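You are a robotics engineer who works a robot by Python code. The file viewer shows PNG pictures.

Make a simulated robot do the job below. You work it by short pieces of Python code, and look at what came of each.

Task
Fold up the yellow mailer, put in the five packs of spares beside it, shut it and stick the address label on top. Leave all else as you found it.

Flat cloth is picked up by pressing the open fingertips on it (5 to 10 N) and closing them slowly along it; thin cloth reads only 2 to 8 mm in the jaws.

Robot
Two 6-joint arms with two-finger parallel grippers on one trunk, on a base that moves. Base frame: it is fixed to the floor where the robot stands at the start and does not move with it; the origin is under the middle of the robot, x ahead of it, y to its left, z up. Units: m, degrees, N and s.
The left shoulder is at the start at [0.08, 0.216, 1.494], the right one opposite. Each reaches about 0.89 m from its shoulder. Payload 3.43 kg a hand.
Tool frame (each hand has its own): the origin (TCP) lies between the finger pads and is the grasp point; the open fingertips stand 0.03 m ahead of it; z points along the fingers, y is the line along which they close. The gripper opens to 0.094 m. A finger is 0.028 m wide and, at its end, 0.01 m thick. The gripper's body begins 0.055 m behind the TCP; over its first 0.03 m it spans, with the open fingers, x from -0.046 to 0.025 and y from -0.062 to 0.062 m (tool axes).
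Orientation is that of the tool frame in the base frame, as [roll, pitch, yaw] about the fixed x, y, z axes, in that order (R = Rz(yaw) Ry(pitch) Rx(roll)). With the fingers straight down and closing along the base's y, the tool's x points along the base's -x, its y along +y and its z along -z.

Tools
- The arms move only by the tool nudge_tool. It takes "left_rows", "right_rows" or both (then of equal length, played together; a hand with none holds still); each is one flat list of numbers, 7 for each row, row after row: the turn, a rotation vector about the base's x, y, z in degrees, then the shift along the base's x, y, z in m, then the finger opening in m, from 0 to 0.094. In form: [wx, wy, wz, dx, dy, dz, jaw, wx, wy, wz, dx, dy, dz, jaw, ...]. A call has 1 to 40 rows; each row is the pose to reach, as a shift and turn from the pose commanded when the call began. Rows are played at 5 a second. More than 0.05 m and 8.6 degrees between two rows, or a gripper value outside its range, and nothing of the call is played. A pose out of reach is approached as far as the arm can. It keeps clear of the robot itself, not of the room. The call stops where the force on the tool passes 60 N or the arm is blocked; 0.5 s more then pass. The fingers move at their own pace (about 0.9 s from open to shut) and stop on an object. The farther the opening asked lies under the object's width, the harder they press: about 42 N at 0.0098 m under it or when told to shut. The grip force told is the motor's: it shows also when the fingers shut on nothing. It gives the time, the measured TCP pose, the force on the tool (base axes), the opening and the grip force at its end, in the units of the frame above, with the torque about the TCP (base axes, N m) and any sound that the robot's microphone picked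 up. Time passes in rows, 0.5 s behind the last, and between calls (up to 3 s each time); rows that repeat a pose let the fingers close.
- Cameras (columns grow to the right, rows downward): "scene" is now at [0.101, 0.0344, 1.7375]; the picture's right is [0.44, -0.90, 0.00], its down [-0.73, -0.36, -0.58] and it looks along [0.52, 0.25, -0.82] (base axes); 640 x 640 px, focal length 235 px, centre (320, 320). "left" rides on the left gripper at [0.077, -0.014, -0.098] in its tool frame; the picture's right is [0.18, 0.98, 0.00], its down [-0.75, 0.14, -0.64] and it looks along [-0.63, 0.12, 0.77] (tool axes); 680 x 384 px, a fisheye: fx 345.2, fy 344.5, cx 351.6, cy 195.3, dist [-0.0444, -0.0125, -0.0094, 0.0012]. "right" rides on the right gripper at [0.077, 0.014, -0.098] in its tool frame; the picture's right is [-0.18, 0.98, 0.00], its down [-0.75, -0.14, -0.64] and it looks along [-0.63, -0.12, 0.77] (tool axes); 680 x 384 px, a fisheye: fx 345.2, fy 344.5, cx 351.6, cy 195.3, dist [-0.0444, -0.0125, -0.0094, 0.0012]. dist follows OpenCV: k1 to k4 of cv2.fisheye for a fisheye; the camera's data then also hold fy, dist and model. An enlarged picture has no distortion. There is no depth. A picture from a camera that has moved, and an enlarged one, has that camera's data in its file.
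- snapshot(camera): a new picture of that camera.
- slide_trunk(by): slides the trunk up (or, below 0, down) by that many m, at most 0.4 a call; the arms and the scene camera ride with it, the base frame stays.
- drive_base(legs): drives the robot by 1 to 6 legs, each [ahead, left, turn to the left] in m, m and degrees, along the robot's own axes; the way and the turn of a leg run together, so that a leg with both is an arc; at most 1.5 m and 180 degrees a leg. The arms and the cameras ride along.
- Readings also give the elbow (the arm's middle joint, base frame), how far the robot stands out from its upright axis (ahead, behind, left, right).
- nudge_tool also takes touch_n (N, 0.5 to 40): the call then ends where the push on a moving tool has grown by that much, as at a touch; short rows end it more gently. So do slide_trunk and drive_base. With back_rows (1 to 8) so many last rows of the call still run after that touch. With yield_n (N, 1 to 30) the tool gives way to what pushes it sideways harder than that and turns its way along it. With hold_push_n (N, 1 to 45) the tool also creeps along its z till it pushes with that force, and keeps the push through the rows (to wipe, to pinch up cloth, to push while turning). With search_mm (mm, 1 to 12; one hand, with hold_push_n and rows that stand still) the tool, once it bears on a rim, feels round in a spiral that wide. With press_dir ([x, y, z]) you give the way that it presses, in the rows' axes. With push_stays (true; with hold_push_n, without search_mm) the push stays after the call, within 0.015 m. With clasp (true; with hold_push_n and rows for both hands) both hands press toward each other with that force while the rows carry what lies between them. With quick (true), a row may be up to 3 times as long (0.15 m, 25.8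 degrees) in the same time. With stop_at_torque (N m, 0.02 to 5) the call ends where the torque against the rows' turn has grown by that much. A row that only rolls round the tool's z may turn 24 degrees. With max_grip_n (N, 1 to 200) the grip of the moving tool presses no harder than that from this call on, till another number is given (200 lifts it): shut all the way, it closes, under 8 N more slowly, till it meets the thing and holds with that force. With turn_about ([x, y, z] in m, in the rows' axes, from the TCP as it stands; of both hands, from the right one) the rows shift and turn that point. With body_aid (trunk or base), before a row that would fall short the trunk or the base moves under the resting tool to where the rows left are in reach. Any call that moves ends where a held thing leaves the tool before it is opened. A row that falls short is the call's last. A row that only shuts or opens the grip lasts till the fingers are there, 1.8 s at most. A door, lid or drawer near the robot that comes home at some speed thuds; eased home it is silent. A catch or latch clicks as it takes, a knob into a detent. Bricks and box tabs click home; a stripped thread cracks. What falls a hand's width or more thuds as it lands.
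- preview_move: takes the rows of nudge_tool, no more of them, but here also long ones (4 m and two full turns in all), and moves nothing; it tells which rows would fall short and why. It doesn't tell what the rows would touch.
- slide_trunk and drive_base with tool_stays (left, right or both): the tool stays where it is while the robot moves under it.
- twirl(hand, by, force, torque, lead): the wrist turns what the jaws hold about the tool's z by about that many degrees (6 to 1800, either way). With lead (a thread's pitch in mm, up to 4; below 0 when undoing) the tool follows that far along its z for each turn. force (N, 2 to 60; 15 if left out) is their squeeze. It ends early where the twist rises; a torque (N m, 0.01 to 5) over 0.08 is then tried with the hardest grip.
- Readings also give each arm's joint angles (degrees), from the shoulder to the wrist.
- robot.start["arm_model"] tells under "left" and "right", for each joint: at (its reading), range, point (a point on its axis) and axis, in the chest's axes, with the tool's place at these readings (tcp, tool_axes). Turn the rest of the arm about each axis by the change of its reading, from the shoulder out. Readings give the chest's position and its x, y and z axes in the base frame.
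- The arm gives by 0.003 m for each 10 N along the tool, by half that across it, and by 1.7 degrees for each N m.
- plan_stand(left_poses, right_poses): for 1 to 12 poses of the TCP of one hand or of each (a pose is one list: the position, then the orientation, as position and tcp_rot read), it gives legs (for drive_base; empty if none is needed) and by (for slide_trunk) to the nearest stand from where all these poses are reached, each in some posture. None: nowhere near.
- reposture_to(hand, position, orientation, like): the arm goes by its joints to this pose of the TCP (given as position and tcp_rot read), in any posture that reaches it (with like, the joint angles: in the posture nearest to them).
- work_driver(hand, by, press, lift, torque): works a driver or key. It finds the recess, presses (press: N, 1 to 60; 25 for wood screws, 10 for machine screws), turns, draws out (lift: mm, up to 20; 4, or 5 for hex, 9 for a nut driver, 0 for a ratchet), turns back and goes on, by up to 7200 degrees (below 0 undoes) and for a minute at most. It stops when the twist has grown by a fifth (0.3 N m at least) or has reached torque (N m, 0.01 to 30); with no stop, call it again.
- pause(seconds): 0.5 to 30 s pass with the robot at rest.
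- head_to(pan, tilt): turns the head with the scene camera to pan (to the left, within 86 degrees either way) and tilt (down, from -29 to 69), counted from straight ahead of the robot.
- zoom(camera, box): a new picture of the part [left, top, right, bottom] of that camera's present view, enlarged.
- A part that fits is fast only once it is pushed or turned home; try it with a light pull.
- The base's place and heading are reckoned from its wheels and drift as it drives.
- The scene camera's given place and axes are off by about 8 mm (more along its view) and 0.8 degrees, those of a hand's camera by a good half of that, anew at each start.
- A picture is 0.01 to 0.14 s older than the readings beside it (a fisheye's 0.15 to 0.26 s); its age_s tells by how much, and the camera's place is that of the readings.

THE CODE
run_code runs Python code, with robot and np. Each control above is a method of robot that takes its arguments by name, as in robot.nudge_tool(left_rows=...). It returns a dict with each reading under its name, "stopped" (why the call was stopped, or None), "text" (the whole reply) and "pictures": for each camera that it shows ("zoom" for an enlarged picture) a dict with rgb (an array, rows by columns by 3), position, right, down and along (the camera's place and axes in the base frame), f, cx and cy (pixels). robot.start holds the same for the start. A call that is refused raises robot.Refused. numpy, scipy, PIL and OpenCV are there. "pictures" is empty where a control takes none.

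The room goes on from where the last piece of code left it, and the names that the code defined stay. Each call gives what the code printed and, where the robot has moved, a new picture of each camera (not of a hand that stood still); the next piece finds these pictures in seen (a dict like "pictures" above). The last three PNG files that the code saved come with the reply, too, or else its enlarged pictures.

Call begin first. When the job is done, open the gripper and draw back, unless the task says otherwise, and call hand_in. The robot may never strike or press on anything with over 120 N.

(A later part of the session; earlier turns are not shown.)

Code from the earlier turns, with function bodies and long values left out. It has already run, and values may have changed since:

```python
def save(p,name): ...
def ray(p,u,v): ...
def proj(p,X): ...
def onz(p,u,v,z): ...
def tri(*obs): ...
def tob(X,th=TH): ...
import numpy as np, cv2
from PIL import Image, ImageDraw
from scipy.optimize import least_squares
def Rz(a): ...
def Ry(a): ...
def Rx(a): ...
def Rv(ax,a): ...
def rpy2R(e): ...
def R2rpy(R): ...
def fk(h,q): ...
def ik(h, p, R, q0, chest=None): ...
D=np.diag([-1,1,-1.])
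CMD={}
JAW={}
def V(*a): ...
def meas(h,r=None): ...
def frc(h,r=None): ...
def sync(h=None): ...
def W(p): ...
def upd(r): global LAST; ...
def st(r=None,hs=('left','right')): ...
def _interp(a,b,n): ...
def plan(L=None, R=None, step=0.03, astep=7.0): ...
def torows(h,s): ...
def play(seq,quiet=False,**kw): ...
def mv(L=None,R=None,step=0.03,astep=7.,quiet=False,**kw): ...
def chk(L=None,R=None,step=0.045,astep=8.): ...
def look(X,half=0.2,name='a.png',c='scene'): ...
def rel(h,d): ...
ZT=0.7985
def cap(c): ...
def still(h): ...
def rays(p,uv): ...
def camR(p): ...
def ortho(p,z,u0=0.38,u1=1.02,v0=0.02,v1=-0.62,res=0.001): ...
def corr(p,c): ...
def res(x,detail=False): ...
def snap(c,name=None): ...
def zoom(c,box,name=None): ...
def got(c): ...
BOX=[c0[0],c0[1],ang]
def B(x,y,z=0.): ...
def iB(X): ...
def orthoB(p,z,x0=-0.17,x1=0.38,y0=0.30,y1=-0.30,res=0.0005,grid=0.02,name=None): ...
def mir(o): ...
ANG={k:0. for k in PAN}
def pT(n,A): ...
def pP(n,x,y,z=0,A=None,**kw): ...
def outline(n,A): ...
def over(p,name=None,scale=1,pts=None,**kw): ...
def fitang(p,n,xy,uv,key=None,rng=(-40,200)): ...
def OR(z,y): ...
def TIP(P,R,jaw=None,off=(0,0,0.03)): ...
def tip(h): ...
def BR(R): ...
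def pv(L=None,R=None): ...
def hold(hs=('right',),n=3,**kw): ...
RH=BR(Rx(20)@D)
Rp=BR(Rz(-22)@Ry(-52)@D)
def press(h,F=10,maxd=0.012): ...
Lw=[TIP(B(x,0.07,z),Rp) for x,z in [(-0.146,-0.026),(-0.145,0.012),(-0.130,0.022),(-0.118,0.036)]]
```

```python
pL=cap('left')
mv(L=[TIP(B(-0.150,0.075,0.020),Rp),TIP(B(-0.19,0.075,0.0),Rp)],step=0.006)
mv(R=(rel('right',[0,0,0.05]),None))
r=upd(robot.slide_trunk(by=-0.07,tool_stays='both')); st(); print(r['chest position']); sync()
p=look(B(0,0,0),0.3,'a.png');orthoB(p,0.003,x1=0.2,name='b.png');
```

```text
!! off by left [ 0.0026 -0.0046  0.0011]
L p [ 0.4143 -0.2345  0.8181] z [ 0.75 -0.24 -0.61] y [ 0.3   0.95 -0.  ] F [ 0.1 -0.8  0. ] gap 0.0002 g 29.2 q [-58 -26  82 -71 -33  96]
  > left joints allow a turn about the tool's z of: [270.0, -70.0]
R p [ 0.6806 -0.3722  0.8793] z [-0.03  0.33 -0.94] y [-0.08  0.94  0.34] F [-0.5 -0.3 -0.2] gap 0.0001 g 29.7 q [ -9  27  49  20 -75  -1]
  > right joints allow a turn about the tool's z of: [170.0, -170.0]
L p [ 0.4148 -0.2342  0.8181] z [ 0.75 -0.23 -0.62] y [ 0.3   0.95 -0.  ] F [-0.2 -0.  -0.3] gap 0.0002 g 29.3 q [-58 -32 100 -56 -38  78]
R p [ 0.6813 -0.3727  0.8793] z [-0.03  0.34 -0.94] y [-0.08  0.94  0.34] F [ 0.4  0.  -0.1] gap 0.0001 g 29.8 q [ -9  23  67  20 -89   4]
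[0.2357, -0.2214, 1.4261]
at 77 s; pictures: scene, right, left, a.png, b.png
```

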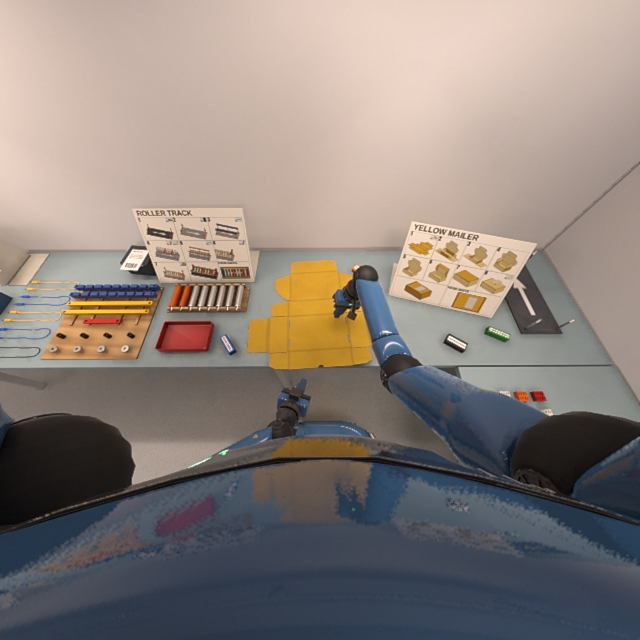

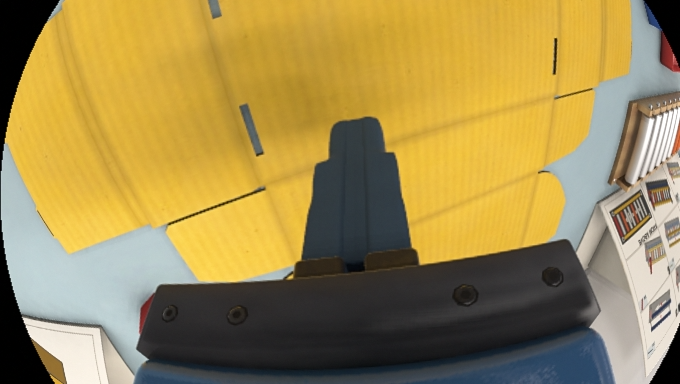

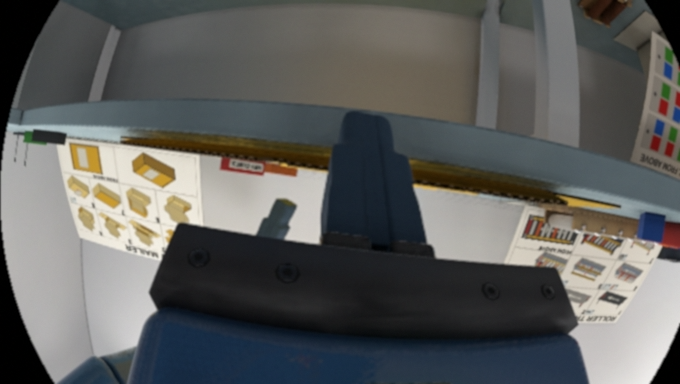

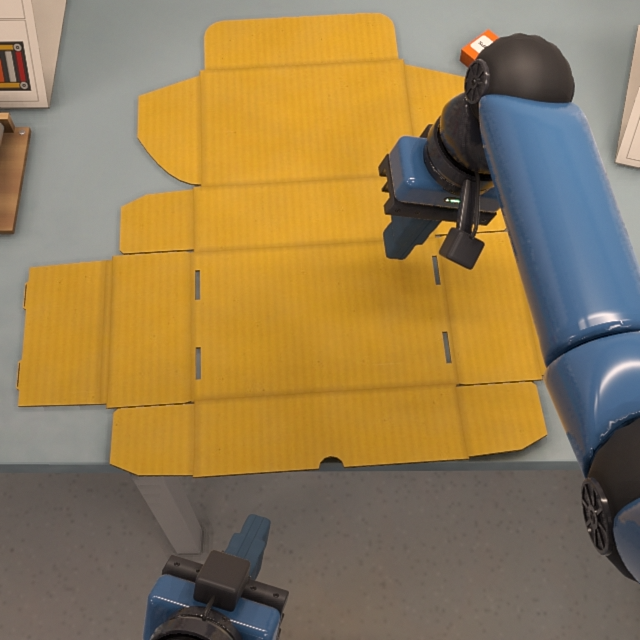

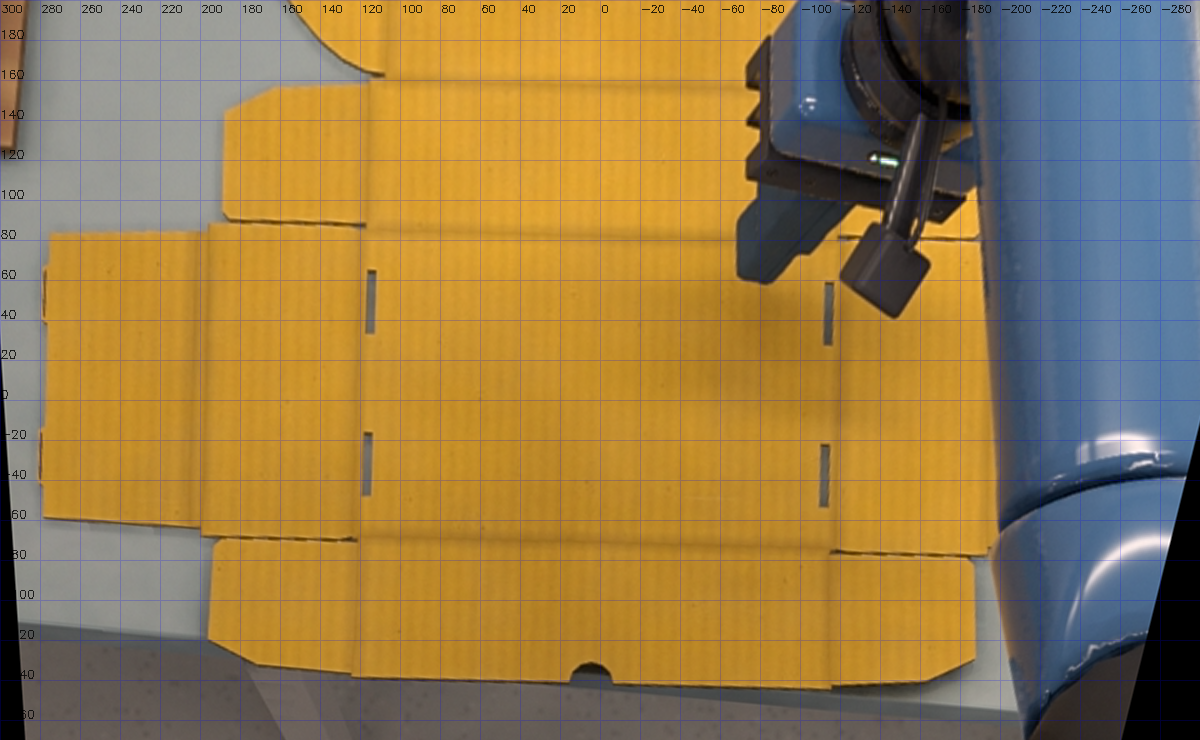

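```python
def fitbox(p,use=('FL','BL','FR','BR'),sr=0.02,verbose=True):
    res=0.0005
    im=orthoB(p,0.003,x0=-0.12,x1=0.12,y0=0.16,y1=-0.16,grid=0).astype(np.float32)
    s=(im[...,0]-im[...,2])/(im[...,0]+im[...,2]+20)
    T=np.ones((74,19),np.float32);T[6:68,5:14]=0
    M=cv2.matchTemplate(s,T,cv2.TM_CCOEFF_NORMED);src=[];dst=[]
    for n in use:
        x=0.0405*(1 if n[0]=='B' else -1);y=0.1142*(1 if n[1]=='L' else -1)
        r0=int((0.12-x)/res-36.5);c0=int((0.16-y)/res-9);k=int(sr/res)
        a,b=max(r0-k,0),max(c0-k,0);w=M[a:r0+k,b:c0+k];i,j=np.unravel_index(w.argmax(),w.shape)
        X=(0.12-(a+i+36.5)*res,0.16-(b+j+9)*res)
        if verbose: print(n,round(float(w.max()),2),np.round(np.array(X)-(x,y),4))
        if w.max()>0.55: src.append((x,y));dst.append(B(*X)[:2])
    if len(src)<2: print('fitbox failed');return
    setbox(src,dst)
def setbox(src,dst):
    src=np.array(src)[:,:2];dst=np.array(dst)[:,:2];a=src-src.mean(0);b=dst-dst.mean(0)
    th=np.arctan2((a[:,0]*b[:,1]-a[:,1]*b[:,0]).sum(),(a*b).sum());R=Rz(np.degrees(th))[:2,:2];t=dst.mean(0)-R@src.mean(0)
    BOX[:]=[float(t[0]),float(t[1]),float(np.degrees(th))];print('BOX',np.round(BOX,4),'res',np.abs(src@R.T+t-dst).max().round(4))
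fitbox(p)
RH=BR(D)
mv(R=TIP(B(-0.003,-0.045,0.03),RH,0.07),quiet=True)
mv(R=TIP(B(-0.003,-0.045,-0.005),RH),step=0.002,touch_n=7)
press('right',16)
Rp=BR(Rz(-22)@Ry(-52)@D)
Lw=[TIP(B(x,0.06,z),Rp) for x,z in [(-0.18,-0.018),(-0.149,-0.018),(-0.148,0.012),(-0.132,0.022),(-0.118,0.036)]]
mv(L=Lw,step=0.004,touch_n=10)
print(iB(tip('left')));st(hs=['right'])
p=look(B(0,0,0),0.25,'a.png');
```

```text
FL 0.88 [0.0078 0.0023]
BL 0.87 [0.0077 0.0003]
FR 0.85 [0.0017 0.0022]
BR 0.85 [0.0022 0.0002]
BOX [ 0.6344 -0.295   3.1451] res 0.0003
R p [ 0.6343 -0.3389  0.8324] z [ 0. -0. -1.] y [-0.05  1.   -0.  ] F [ 0.  -0.1  0.7] gap 0.0698 g 0.3 q [-22  20  66   0 -86  19]
STOPPED stopped in row 16 (right hand): the force on the tool changed by as much as was asked; the commanded pose now lies on the row's line, as far along as the tool got
  > right joints allow a turn about the tool's z of: [150.0, -190.0]
  > stopped in row 16 (right hand): the force on the tool changed by as much as was asked; the commanded pose now lies on the row's line, as far along as the tool got
right press [-3.9 -2.4 16.4] tip [-0.003  -0.0451  0.0051]
L p [ 0.4866 -0.2327  0.8523] z [ 0.74 -0.25 -0.62] y [0.32 0.95 0.  ] F [-4.1  2.2 -2.1] gap 0.0002 g 29.2 q [-35 -27 104 -26 -29  34]
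  > left joints allow a turn about the tool's z of: [200.0, -140.0]
[-0.1223  0.0615  0.0352]
R p [ 0.6367 -0.3377  0.8329] z [ 0.01 -0.   -1.  ] y [-0.05  1.   -0.  ] F [ 3.  -2.1 13.8] gap 0.0695 g 0.0 q [-22  20  66   0 -85  19]
  > left joints allow a turn about the tool's z of: [200.0, -140.0]
at 94 s; pictures: scene, right, left, a.png
```

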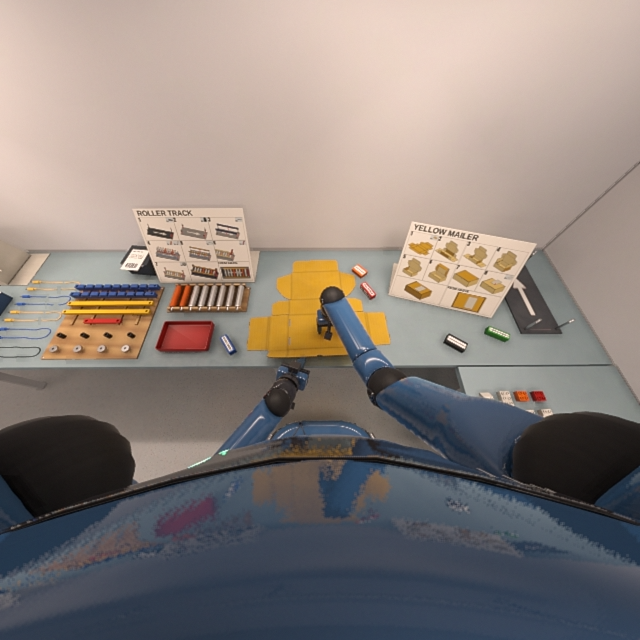

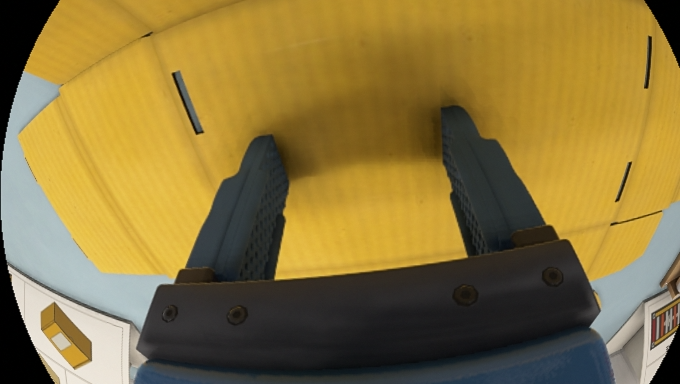

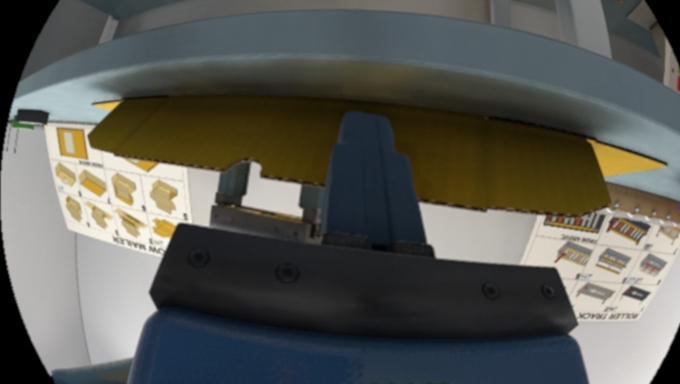

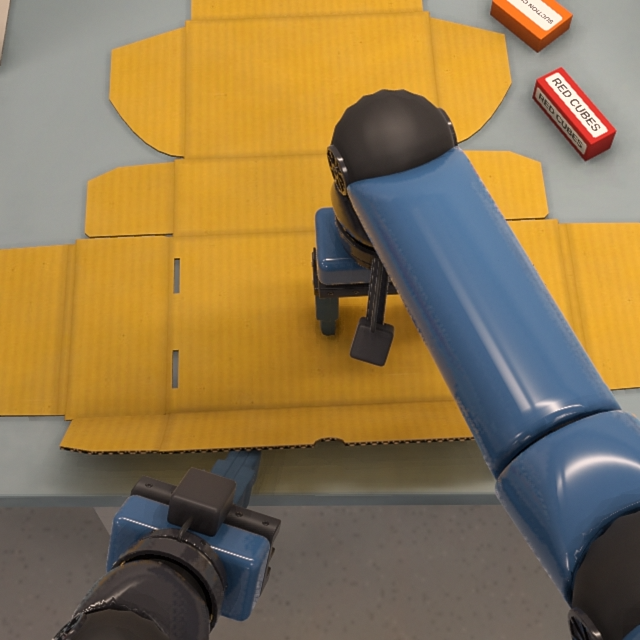

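```python
def arcF(a0,a1,r,y,R,n=None):
    n=n or max(2,int(abs(a1-a0)/5)+1)
    return [TIP(B(-0.077-r*np.cos(np.radians(a)),y,0.002+r*np.sin(np.radians(a))),R) for a in np.linspace(a0,a1,n)]
mv(L=arcF(42,85,0.058,0.06,Rp),step=0.006,touch_n=10)
p1=look(B(0,0,0),0.25);over(p1,'a.png',F=95); q1=cap('left')
mv(L=arcF(80,30,0.058,0.06,Rp),step=0.01)
p2=look(B(0,0,0),0.25);over(p2,'b.png',F=60)
```

```text
L p [ 0.5252 -0.2316  0.8771] z [ 0.74 -0.25 -0.62] y [0.32 0.95 0.  ] F [-3.5 -0.6 -4.4] gap 0.0002 g 28.9 q [-28 -24 107 -14 -32  18]
  > left joints allow a turn about the tool's z of: [190.0, -150.0]
L p [ 0.4809 -0.2335  0.8485] z [ 0.75 -0.26 -0.62] y [ 0.33  0.95 -0.  ] F [-0.8 -0.3 -0.2] gap 0.0002 g 28.7 q [-36 -28 104 -30 -28  38]
  > left joints allow a turn about the tool's z of: [210.0, -130.0]
at 99 s; pictures: scene, left, a.png, b.png
```

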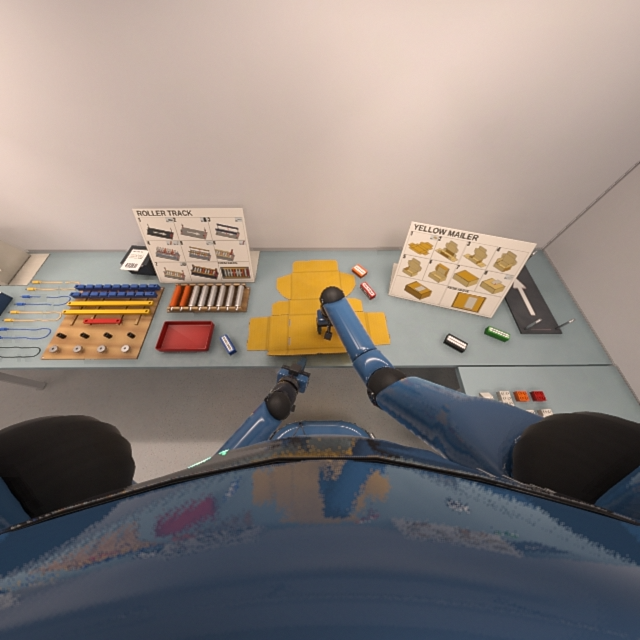

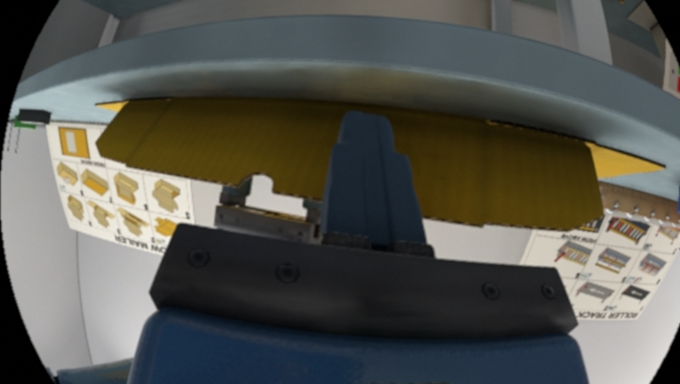

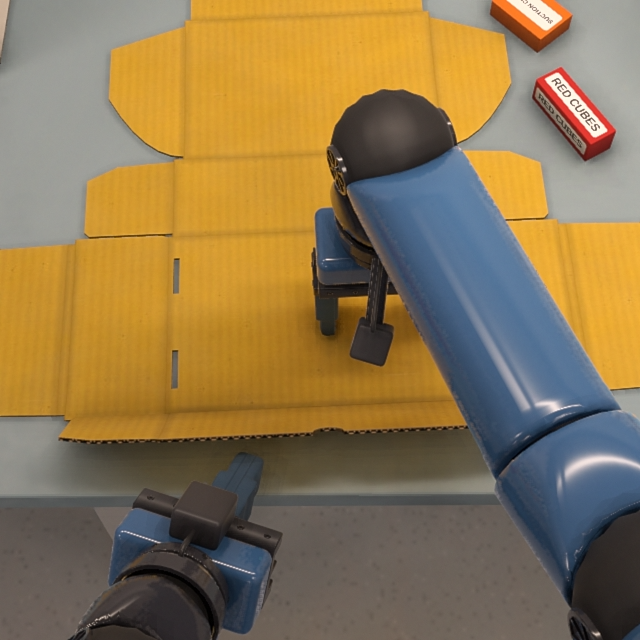

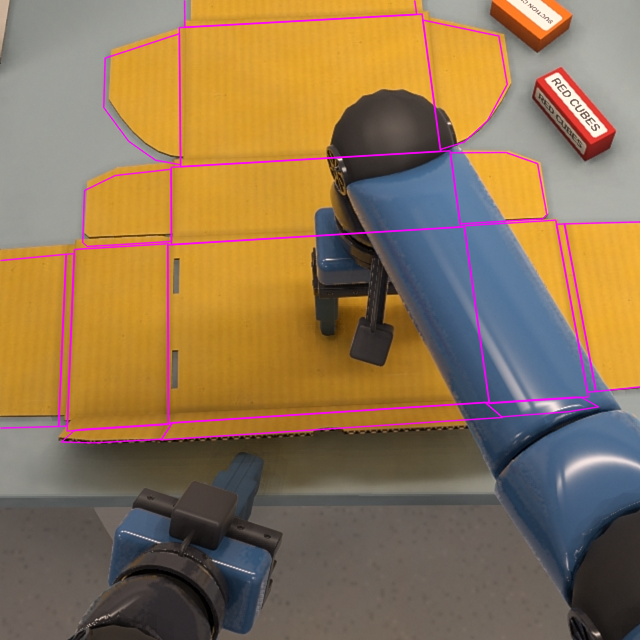

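```python
def look(X,half=0.2,name=None,c='scene'):
    s=snap(c);u=proj(s,X)[0];d=np.linalg.norm(np.array(X)-s['position']);h=half/d*s['f']
    H,Wd=s['rgb'].shape[:2]
    return zoom(c,[max(0,u[0]-h),max(0,u[1]-h),min(Wd,u[0]+h),min(H,u[1]+h)],name)
def mosaic(ims,name,cols=2):
    h=max(i.shape[0] for i in ims);w=max(i.shape[1] for i in ims);rows=(len(ims)+cols-1)//cols
    M=np.zeros((h*rows,w*cols,3),np.uint8)
    for k,i in enumerate(ims): M[k//cols*h:k//cols*h+i.shape[0],k%cols*w:k%cols*w+i.shape[1]]=i
    Image.fromarray(M).save(name)
setbox([(0.0405,0.1142),(-0.0405,0.1142),(0.134,-0.190),(0.272,-0.176),(0.272,0.176)],[onz(p2,*uv,ZT+0.003) for uv in [(177,275),(175,369),(541,166),(504,34),(110,48)]])
print(fitang(p2,'F',(-152,118),(158,441)),fitang(p2,'F',(-133,190),(59,437)))
mosaic([over(p1,F=95),over(p2,F=55),over(q1,F=95),over(cap('left'),F=55)],'a.png')
```

```text
BOX [ 0.6382 -0.2937  1.682 ] res 0.0027
(np.float64(54.0), np.float64(2.4)) (np.float64(55.0), np.float64(2.5))
at 99 s; pictures: a.png
```

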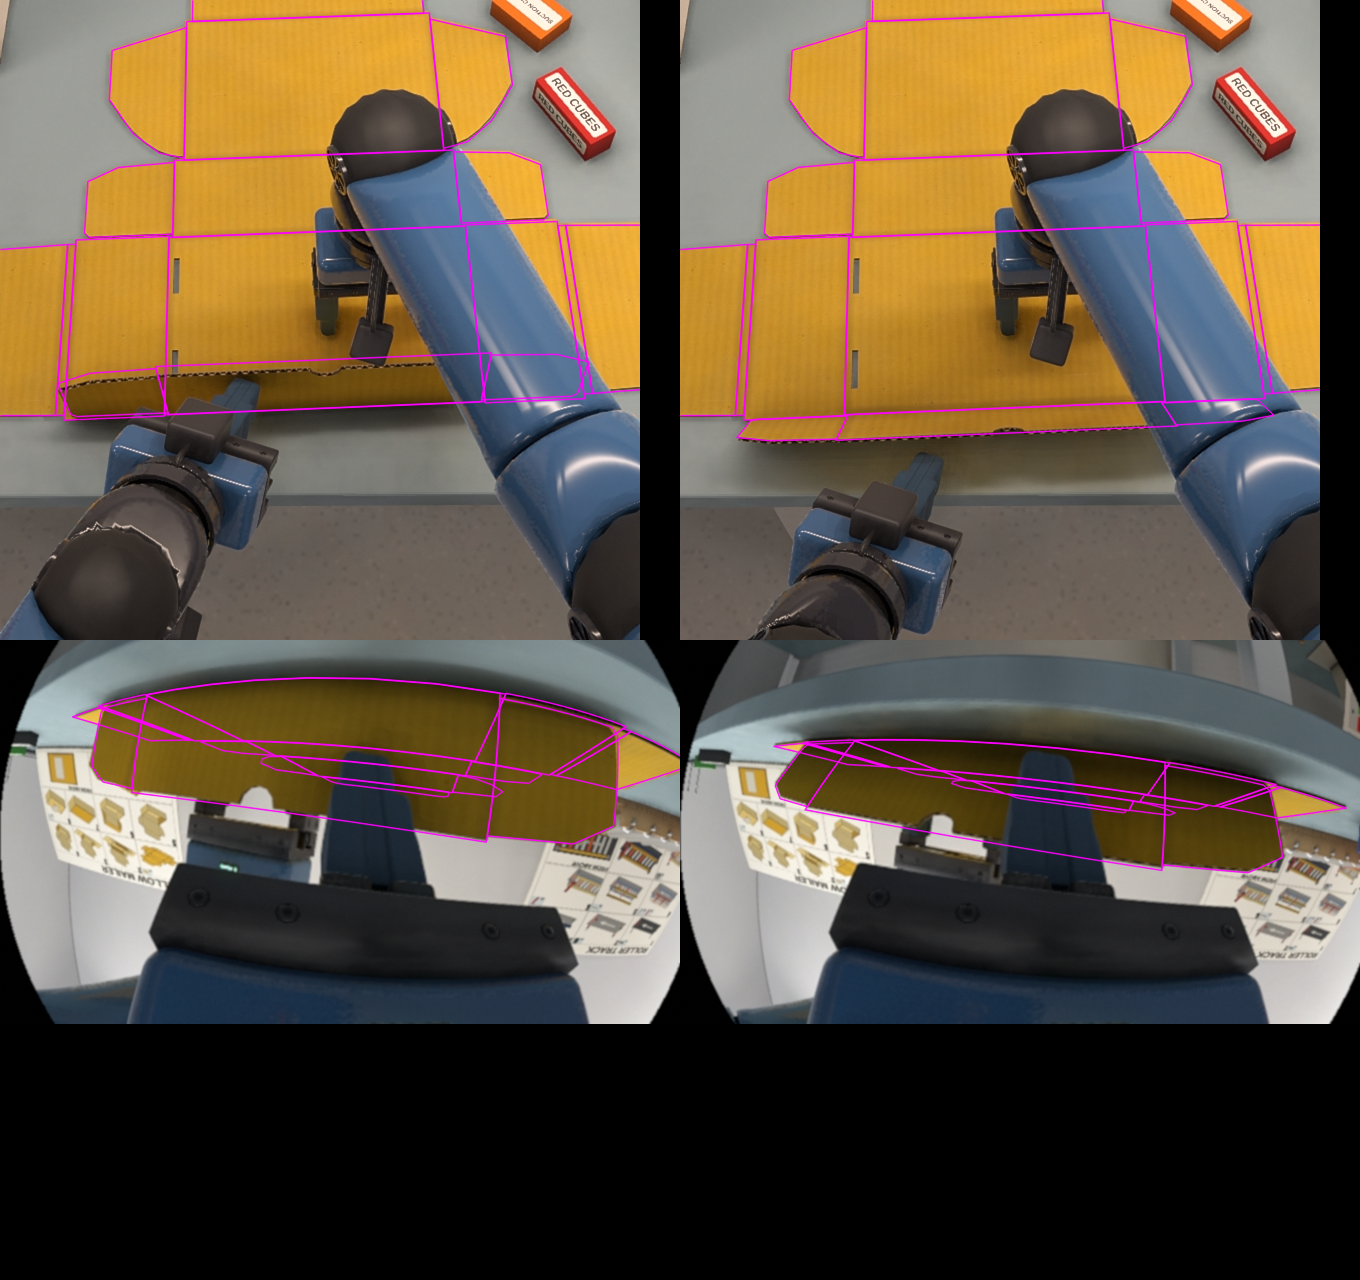

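```python
def holdat(h,x,y,R,jaw,F=16,z0=0.02):
    K=h[0].upper()
    mv(**{K:TIP(B(x,y,z0),R,jaw)},quiet=True)
    r=mv(**{K:TIP(B(x,y,-0.005),R)},step=0.002,touch_n=7,quiet=True)
    press(h,F)
def up(h,d=0.02,**kw): return mv(**{h[0].upper():(rel(h,[0,0,d]),None)},quiet=True,**kw)
up('right',0.02)
p2=look(B(0,0,0),0.25);fitbox(p2,use=('FL','BL'))
setbox([(0.0405,0.1142),(-0.0405,0.1142),(0.134,-0.190),(0.272,-0.176),(0.272,0.176)],[onz(p2,*uv,ZT+0.003) for uv in [(177,275),(175,369),(541,166),(504,34),(110,48)]]) if False else None
holdat('right',0.025,-0.04,BR(D),0.07)
Rp=BR(Rz(-22)@Ry(-52)@D)
mv(L=arcF(30,125,0.060,0.05,Rp),step=0.006,touch_n=12)
p1=look(B(0,0,0),0.25); q1=cap('left')
mv(L=arcF(120,60,0.062,0.05,Rp),step=0.01)
p2=look(B(0,0,0),0.25)
mosaic([over(p1,F=135),over(p2,F=95),over(q1,F=135),over(cap('left'),F=95)],'a.png')
```

```text
FL 0.9 [-0.0013 -0.0007]
BL 0.89 [-0.0013 -0.0002]
BOX [ 0.6376 -0.2942  2.0356] res 0.0
right press [-3.3 -0.9 15.7] tip [ 0.0251 -0.0407  0.0044]
L p [ 0.5702 -0.238   0.8702] z [ 0.74 -0.28 -0.61] y [ 0.35  0.94 -0.  ] F [-3.7 -1.5  1.5] gap 0.0002 g 29.4 q [-23 -17 101  -5 -32   6]
  > left joints allow a turn about the tool's z of: [180.0, -160.0]
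L p [ 0.5044 -0.2382  0.8742] z [ 0.74 -0.27 -0.62] y [ 0.34  0.94 -0.  ] F [ 0.1  0.4 -0.4] gap 0.0002 g 29.5 q [-32 -26 107 -19 -32  24]
  > left joints allow a turn about the tool's z of: [190.0, -150.0]
at 115 s; pictures: scene, right, left, a.png
```

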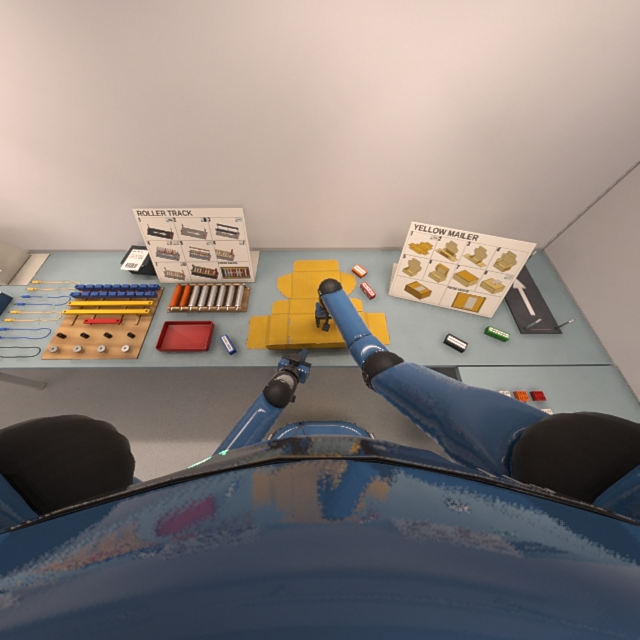

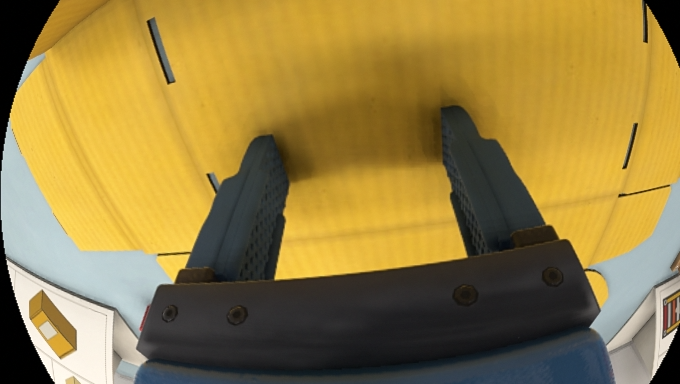

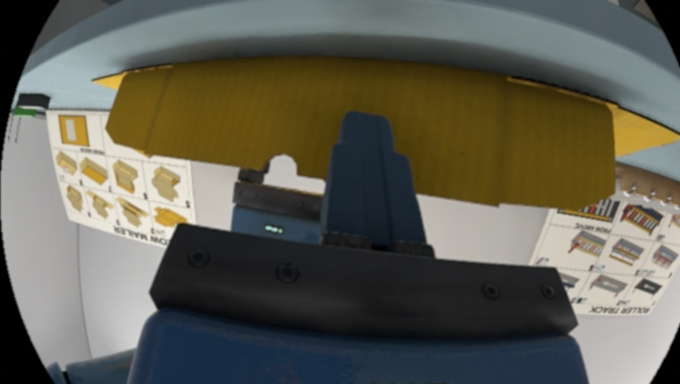

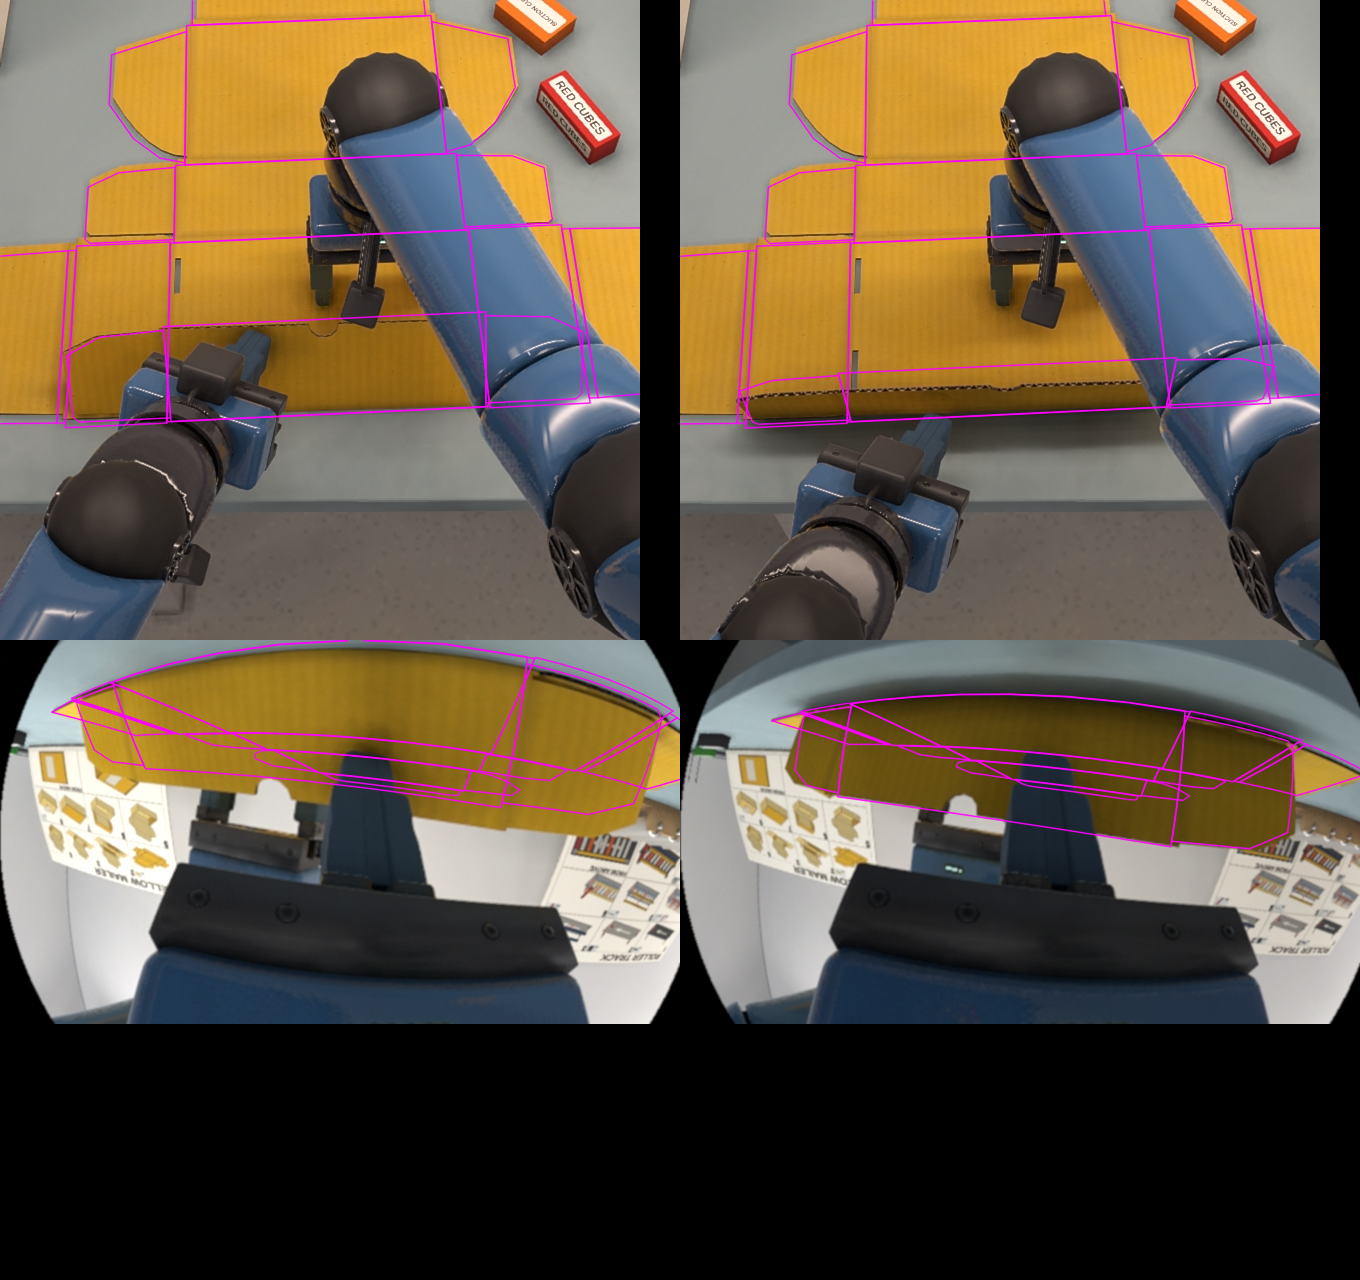

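```python
def fit(obs,free,box=True,apply=True):
    b0=list(BOX)
    def f(x):
        if box: BOX[:]=x[:3]
        A=dict(ANG);A.update(zip(free,x[3:]))
        return np.r_[np.concatenate([proj(p,pP(n,*xy,A=A))[0]-uv for p,n,xy,uv in obs]),(x[:3]-b0)*[20,20,0.05]]
    s=least_squares(f,np.r_[b0,[ANG[k] for k in free]],x_scale=np.r_[0.001,0.001,0.5,np.ones(len(free))])
    r=f(s.x)[:-3].reshape(-1,2);print('BOX',np.round(BOX,4),dict(zip(free,s.x[3:].round(1).tolist())),'res',np.linalg.norm(r,axis=1).round(1))
    if apply: ANG.update(zip(free,s.x[3:].tolist()))
    else: BOX[:]=b0
q2=cap('left')
base=[(p2,'floor',(40.5,114.2),(177,275)),(p2,'floor',(134,-190),(546,167)),(p2,'floor',(272,-176),(509,35)),(p2,'floor',(272,176),(111,48))]
ANG['F']=85
fit(base+[(p2,'F',(-152,0),(327,385)),(q2,'F',(-152,118),(498,207))],['F'])
ANG['F']=125
fit(base+[(p1,'F',(-152,0),(323,323)),(q1,'F',(-152,118),(504,191))],['F'])
```

```text
BOX [ 0.6419 -0.293   1.4584] {'F': 80.5} res [1.2 3.1 1.  2.7 1.3 1.3]
BOX [ 0.6423 -0.2927  1.3769] {'F': 121.1} res [0.6 3.3 0.9 2.6 1.1 0.7]
at 115 s; pictures: none, as the robot has not moved
```

```python
press('right',24)
mv(L=arcF(62,134,0.062,0.03,Rp),step=0.006,touch_n=12)
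p1=look(B(0,0,0),0.25); q1=cap('left')
mv(L=arcF(128,62,0.064,0.03,Rp),step=0.01)
p2=look(B(0,0,0),0.25); q2=cap('left')
mosaic([over(p1,F=134),over(p2,F=92),over(q1,F=134),over(q2,F=92)],'a.png')
```

```text
right press [-1.6 -1.2 22.2] tip [ 0.023  -0.0407  0.0031]
L p [ 0.5816 -0.2552  0.8663] z [ 0.74 -0.27 -0.62] y [ 0.34  0.94 -0.  ] F [-7.6 -0.1  2.7] gap 0.0002 g 29.1 q [-26 -14  97  -9 -32  11]
  > left joints allow a turn about the tool's z of: [180.0, -160.0]
L p [ 0.512  -0.2566  0.8777] z [ 0.74 -0.27 -0.61] y [ 0.34  0.94 -0.  ] F [ 0.6 -0.6  0.2] gap 0.0002 g 29.5 q [-35 -23 106 -22 -34  28]
  > left joints allow a turn about the tool's z of: [200.0, -140.0]
at 126 s; pictures: scene, left, a.png
```

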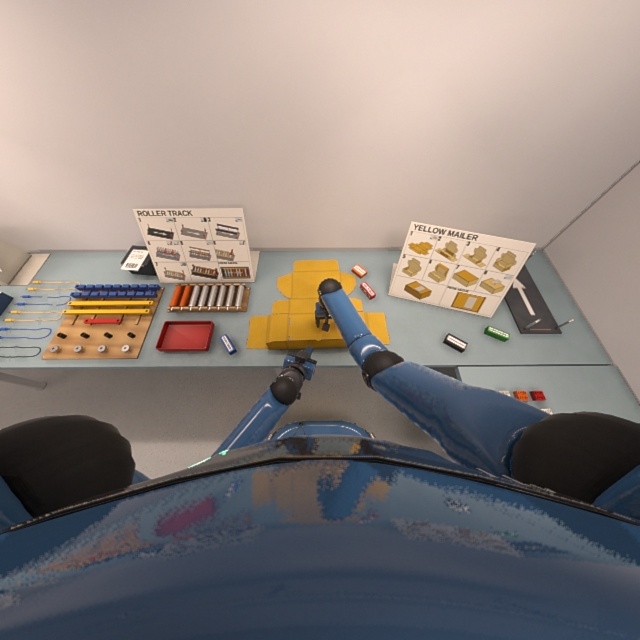

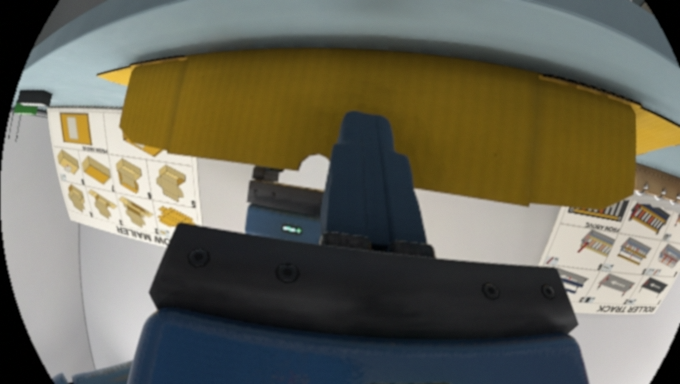

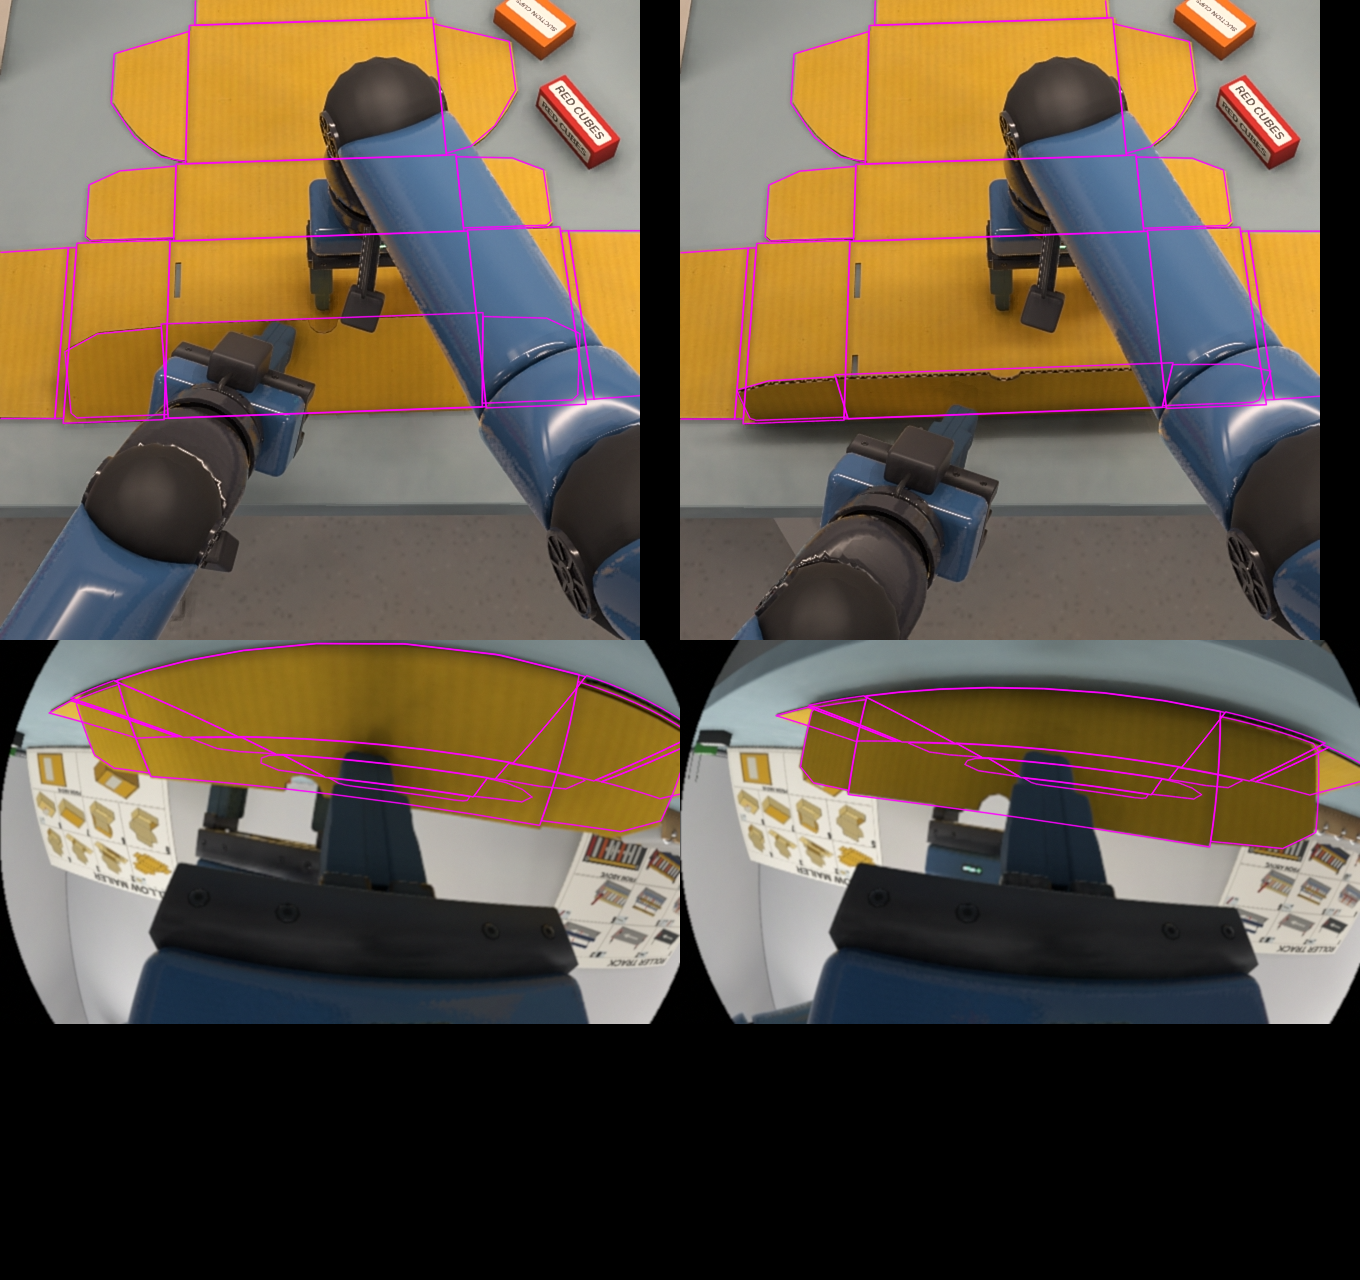

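```python
ANG['F']=90
Rl=Rz(-40)@Ry(-45)@D
mv(L=[TIP(B(-0.15,0.05,0.09),Rp),TIP(V(0.50,-0.02,0.96),Rl)],step=0.035,astep=5)
press('right',7)
c=CMD['right'];ang=BOX[2]
tgt=V(0.522,-0.295,ZT)+Rz(-ang)@(c[0]-V(BOX[0],BOX[1],ZT))
mv(R=(tgt,Rz(-ang)@c[1]),step=0.006)
BOX[:]=[0.522,-0.295,0]
up('right',0.02)
p=look(B(0.05,0,0),0.33);over(p,'a.png');
```

```text
!! off by left [-0.0105 -0.1146 -0.0361]
L p [ 0.4732 -0.121   0.9451] z [ 0.65 -0.37 -0.66] y [0.5  0.87 0.  ] F [0.7 0.1 0.3] gap 0.0002 g 29.5 q [ 16 -34 126  38 -60 -55]
  > left hand out of reach, approached as far as the arm can: row 6 (row 6: the arm would meet the robot's body; short by 0.019 m and 2.0 degrees)
  > left joints allow a turn about the tool's z of: [110.0, -220.0]
right press [2.  1.  6.8] tip [ 0.0229 -0.0406  0.0032]
R p [ 0.5435 -0.3357  0.8338] z [ 0. -0. -1.] y [-0.01  1.   -0.  ] F [ 3.3  0.2 10.4] gap 0.0697 g 0.1 q [-28   6  85   0 -91  27]
  > right joints allow a turn about the tool's z of: [140.0, -190.0]
at 137 s; pictures: scene, right, left, a.png
```

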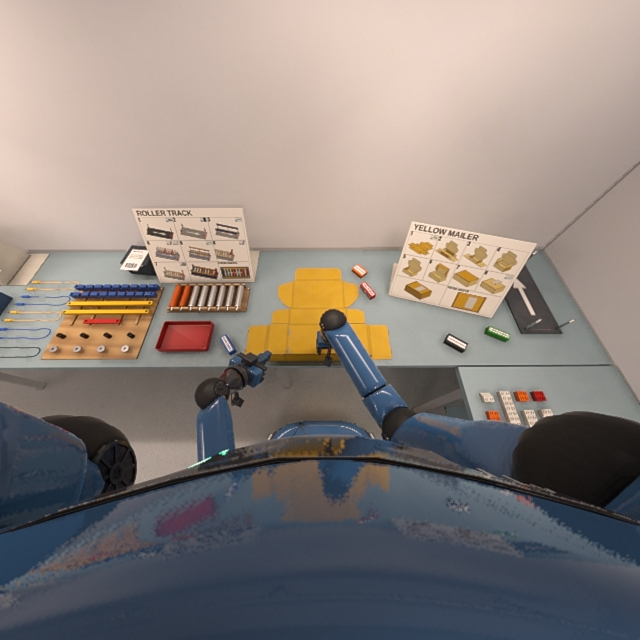

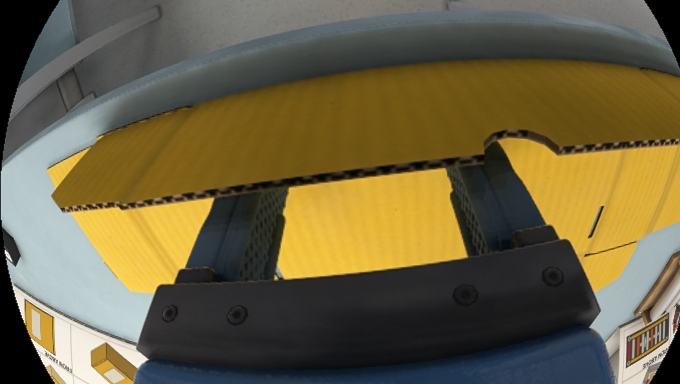

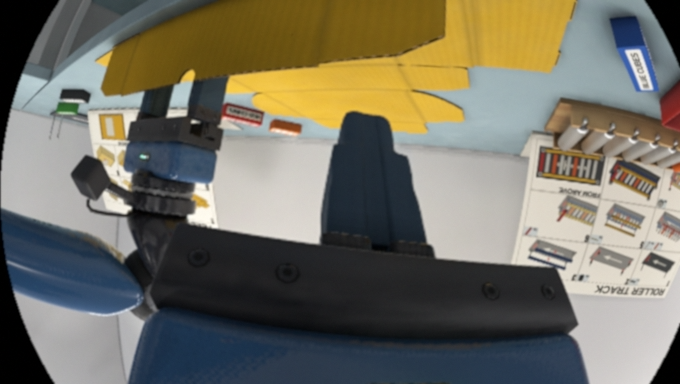

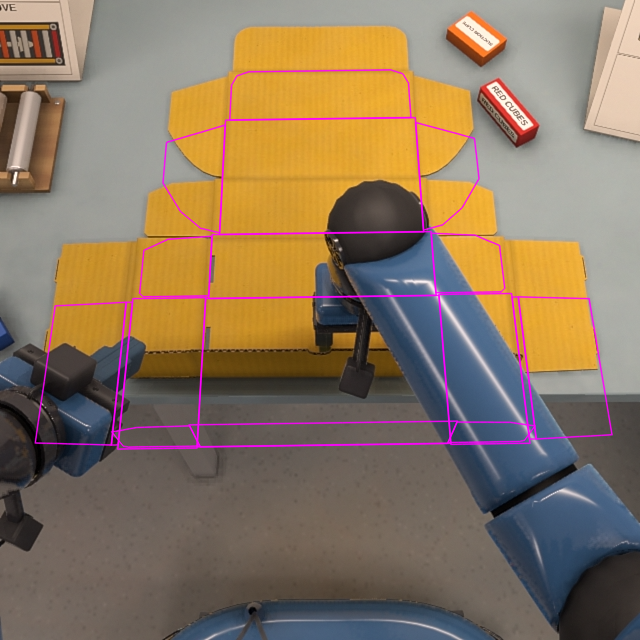

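```python
_play=play
def play(seq,quiet=False,pre=True,**kw):
    n=len(next(iter(seq.values())))
    if pre:
        idx=sorted(set(np.linspace(0,n-1,min(n,40)).round().astype(int)))
        t=robot.preview_move(**{h+'_rows':torows(h,[s[i] for i in idx]) for h,s in seq.items()})['text']
        if 'fall short' in t: raise RuntimeError(t)
    return _play(seq,quiet,**kw)
def hold(hs=('right',),n=3,**kw):
    return _play({h:[(CMD[h][0],CMD[h][1],JAW[h])]*n for h in hs},quiet=True,**kw)
mv(R=[TIP(V(0.545,-0.32,ZT+0.010),D),TIP(V(0.461,-0.32,ZT+0.010),D),TIP(V(0.475,-0.32,ZT+0.02),D)],step=0.006)
p=look(B(0.05,0,0),0.33);over(p,'a.png');
```

```text
R p [ 0.4744 -0.3203  0.8495] z [ 0.01  0.   -1.  ] y [0.01 1.   0.  ] F [-0.3  0.5  0.9] gap 0.0698 g 0.0 q [-36  -3  98   0 -95  36]
  > right joints allow a turn about the tool's z of: [130.0, -200.0]
at 142 s; pictures: scene, right, a.png
```

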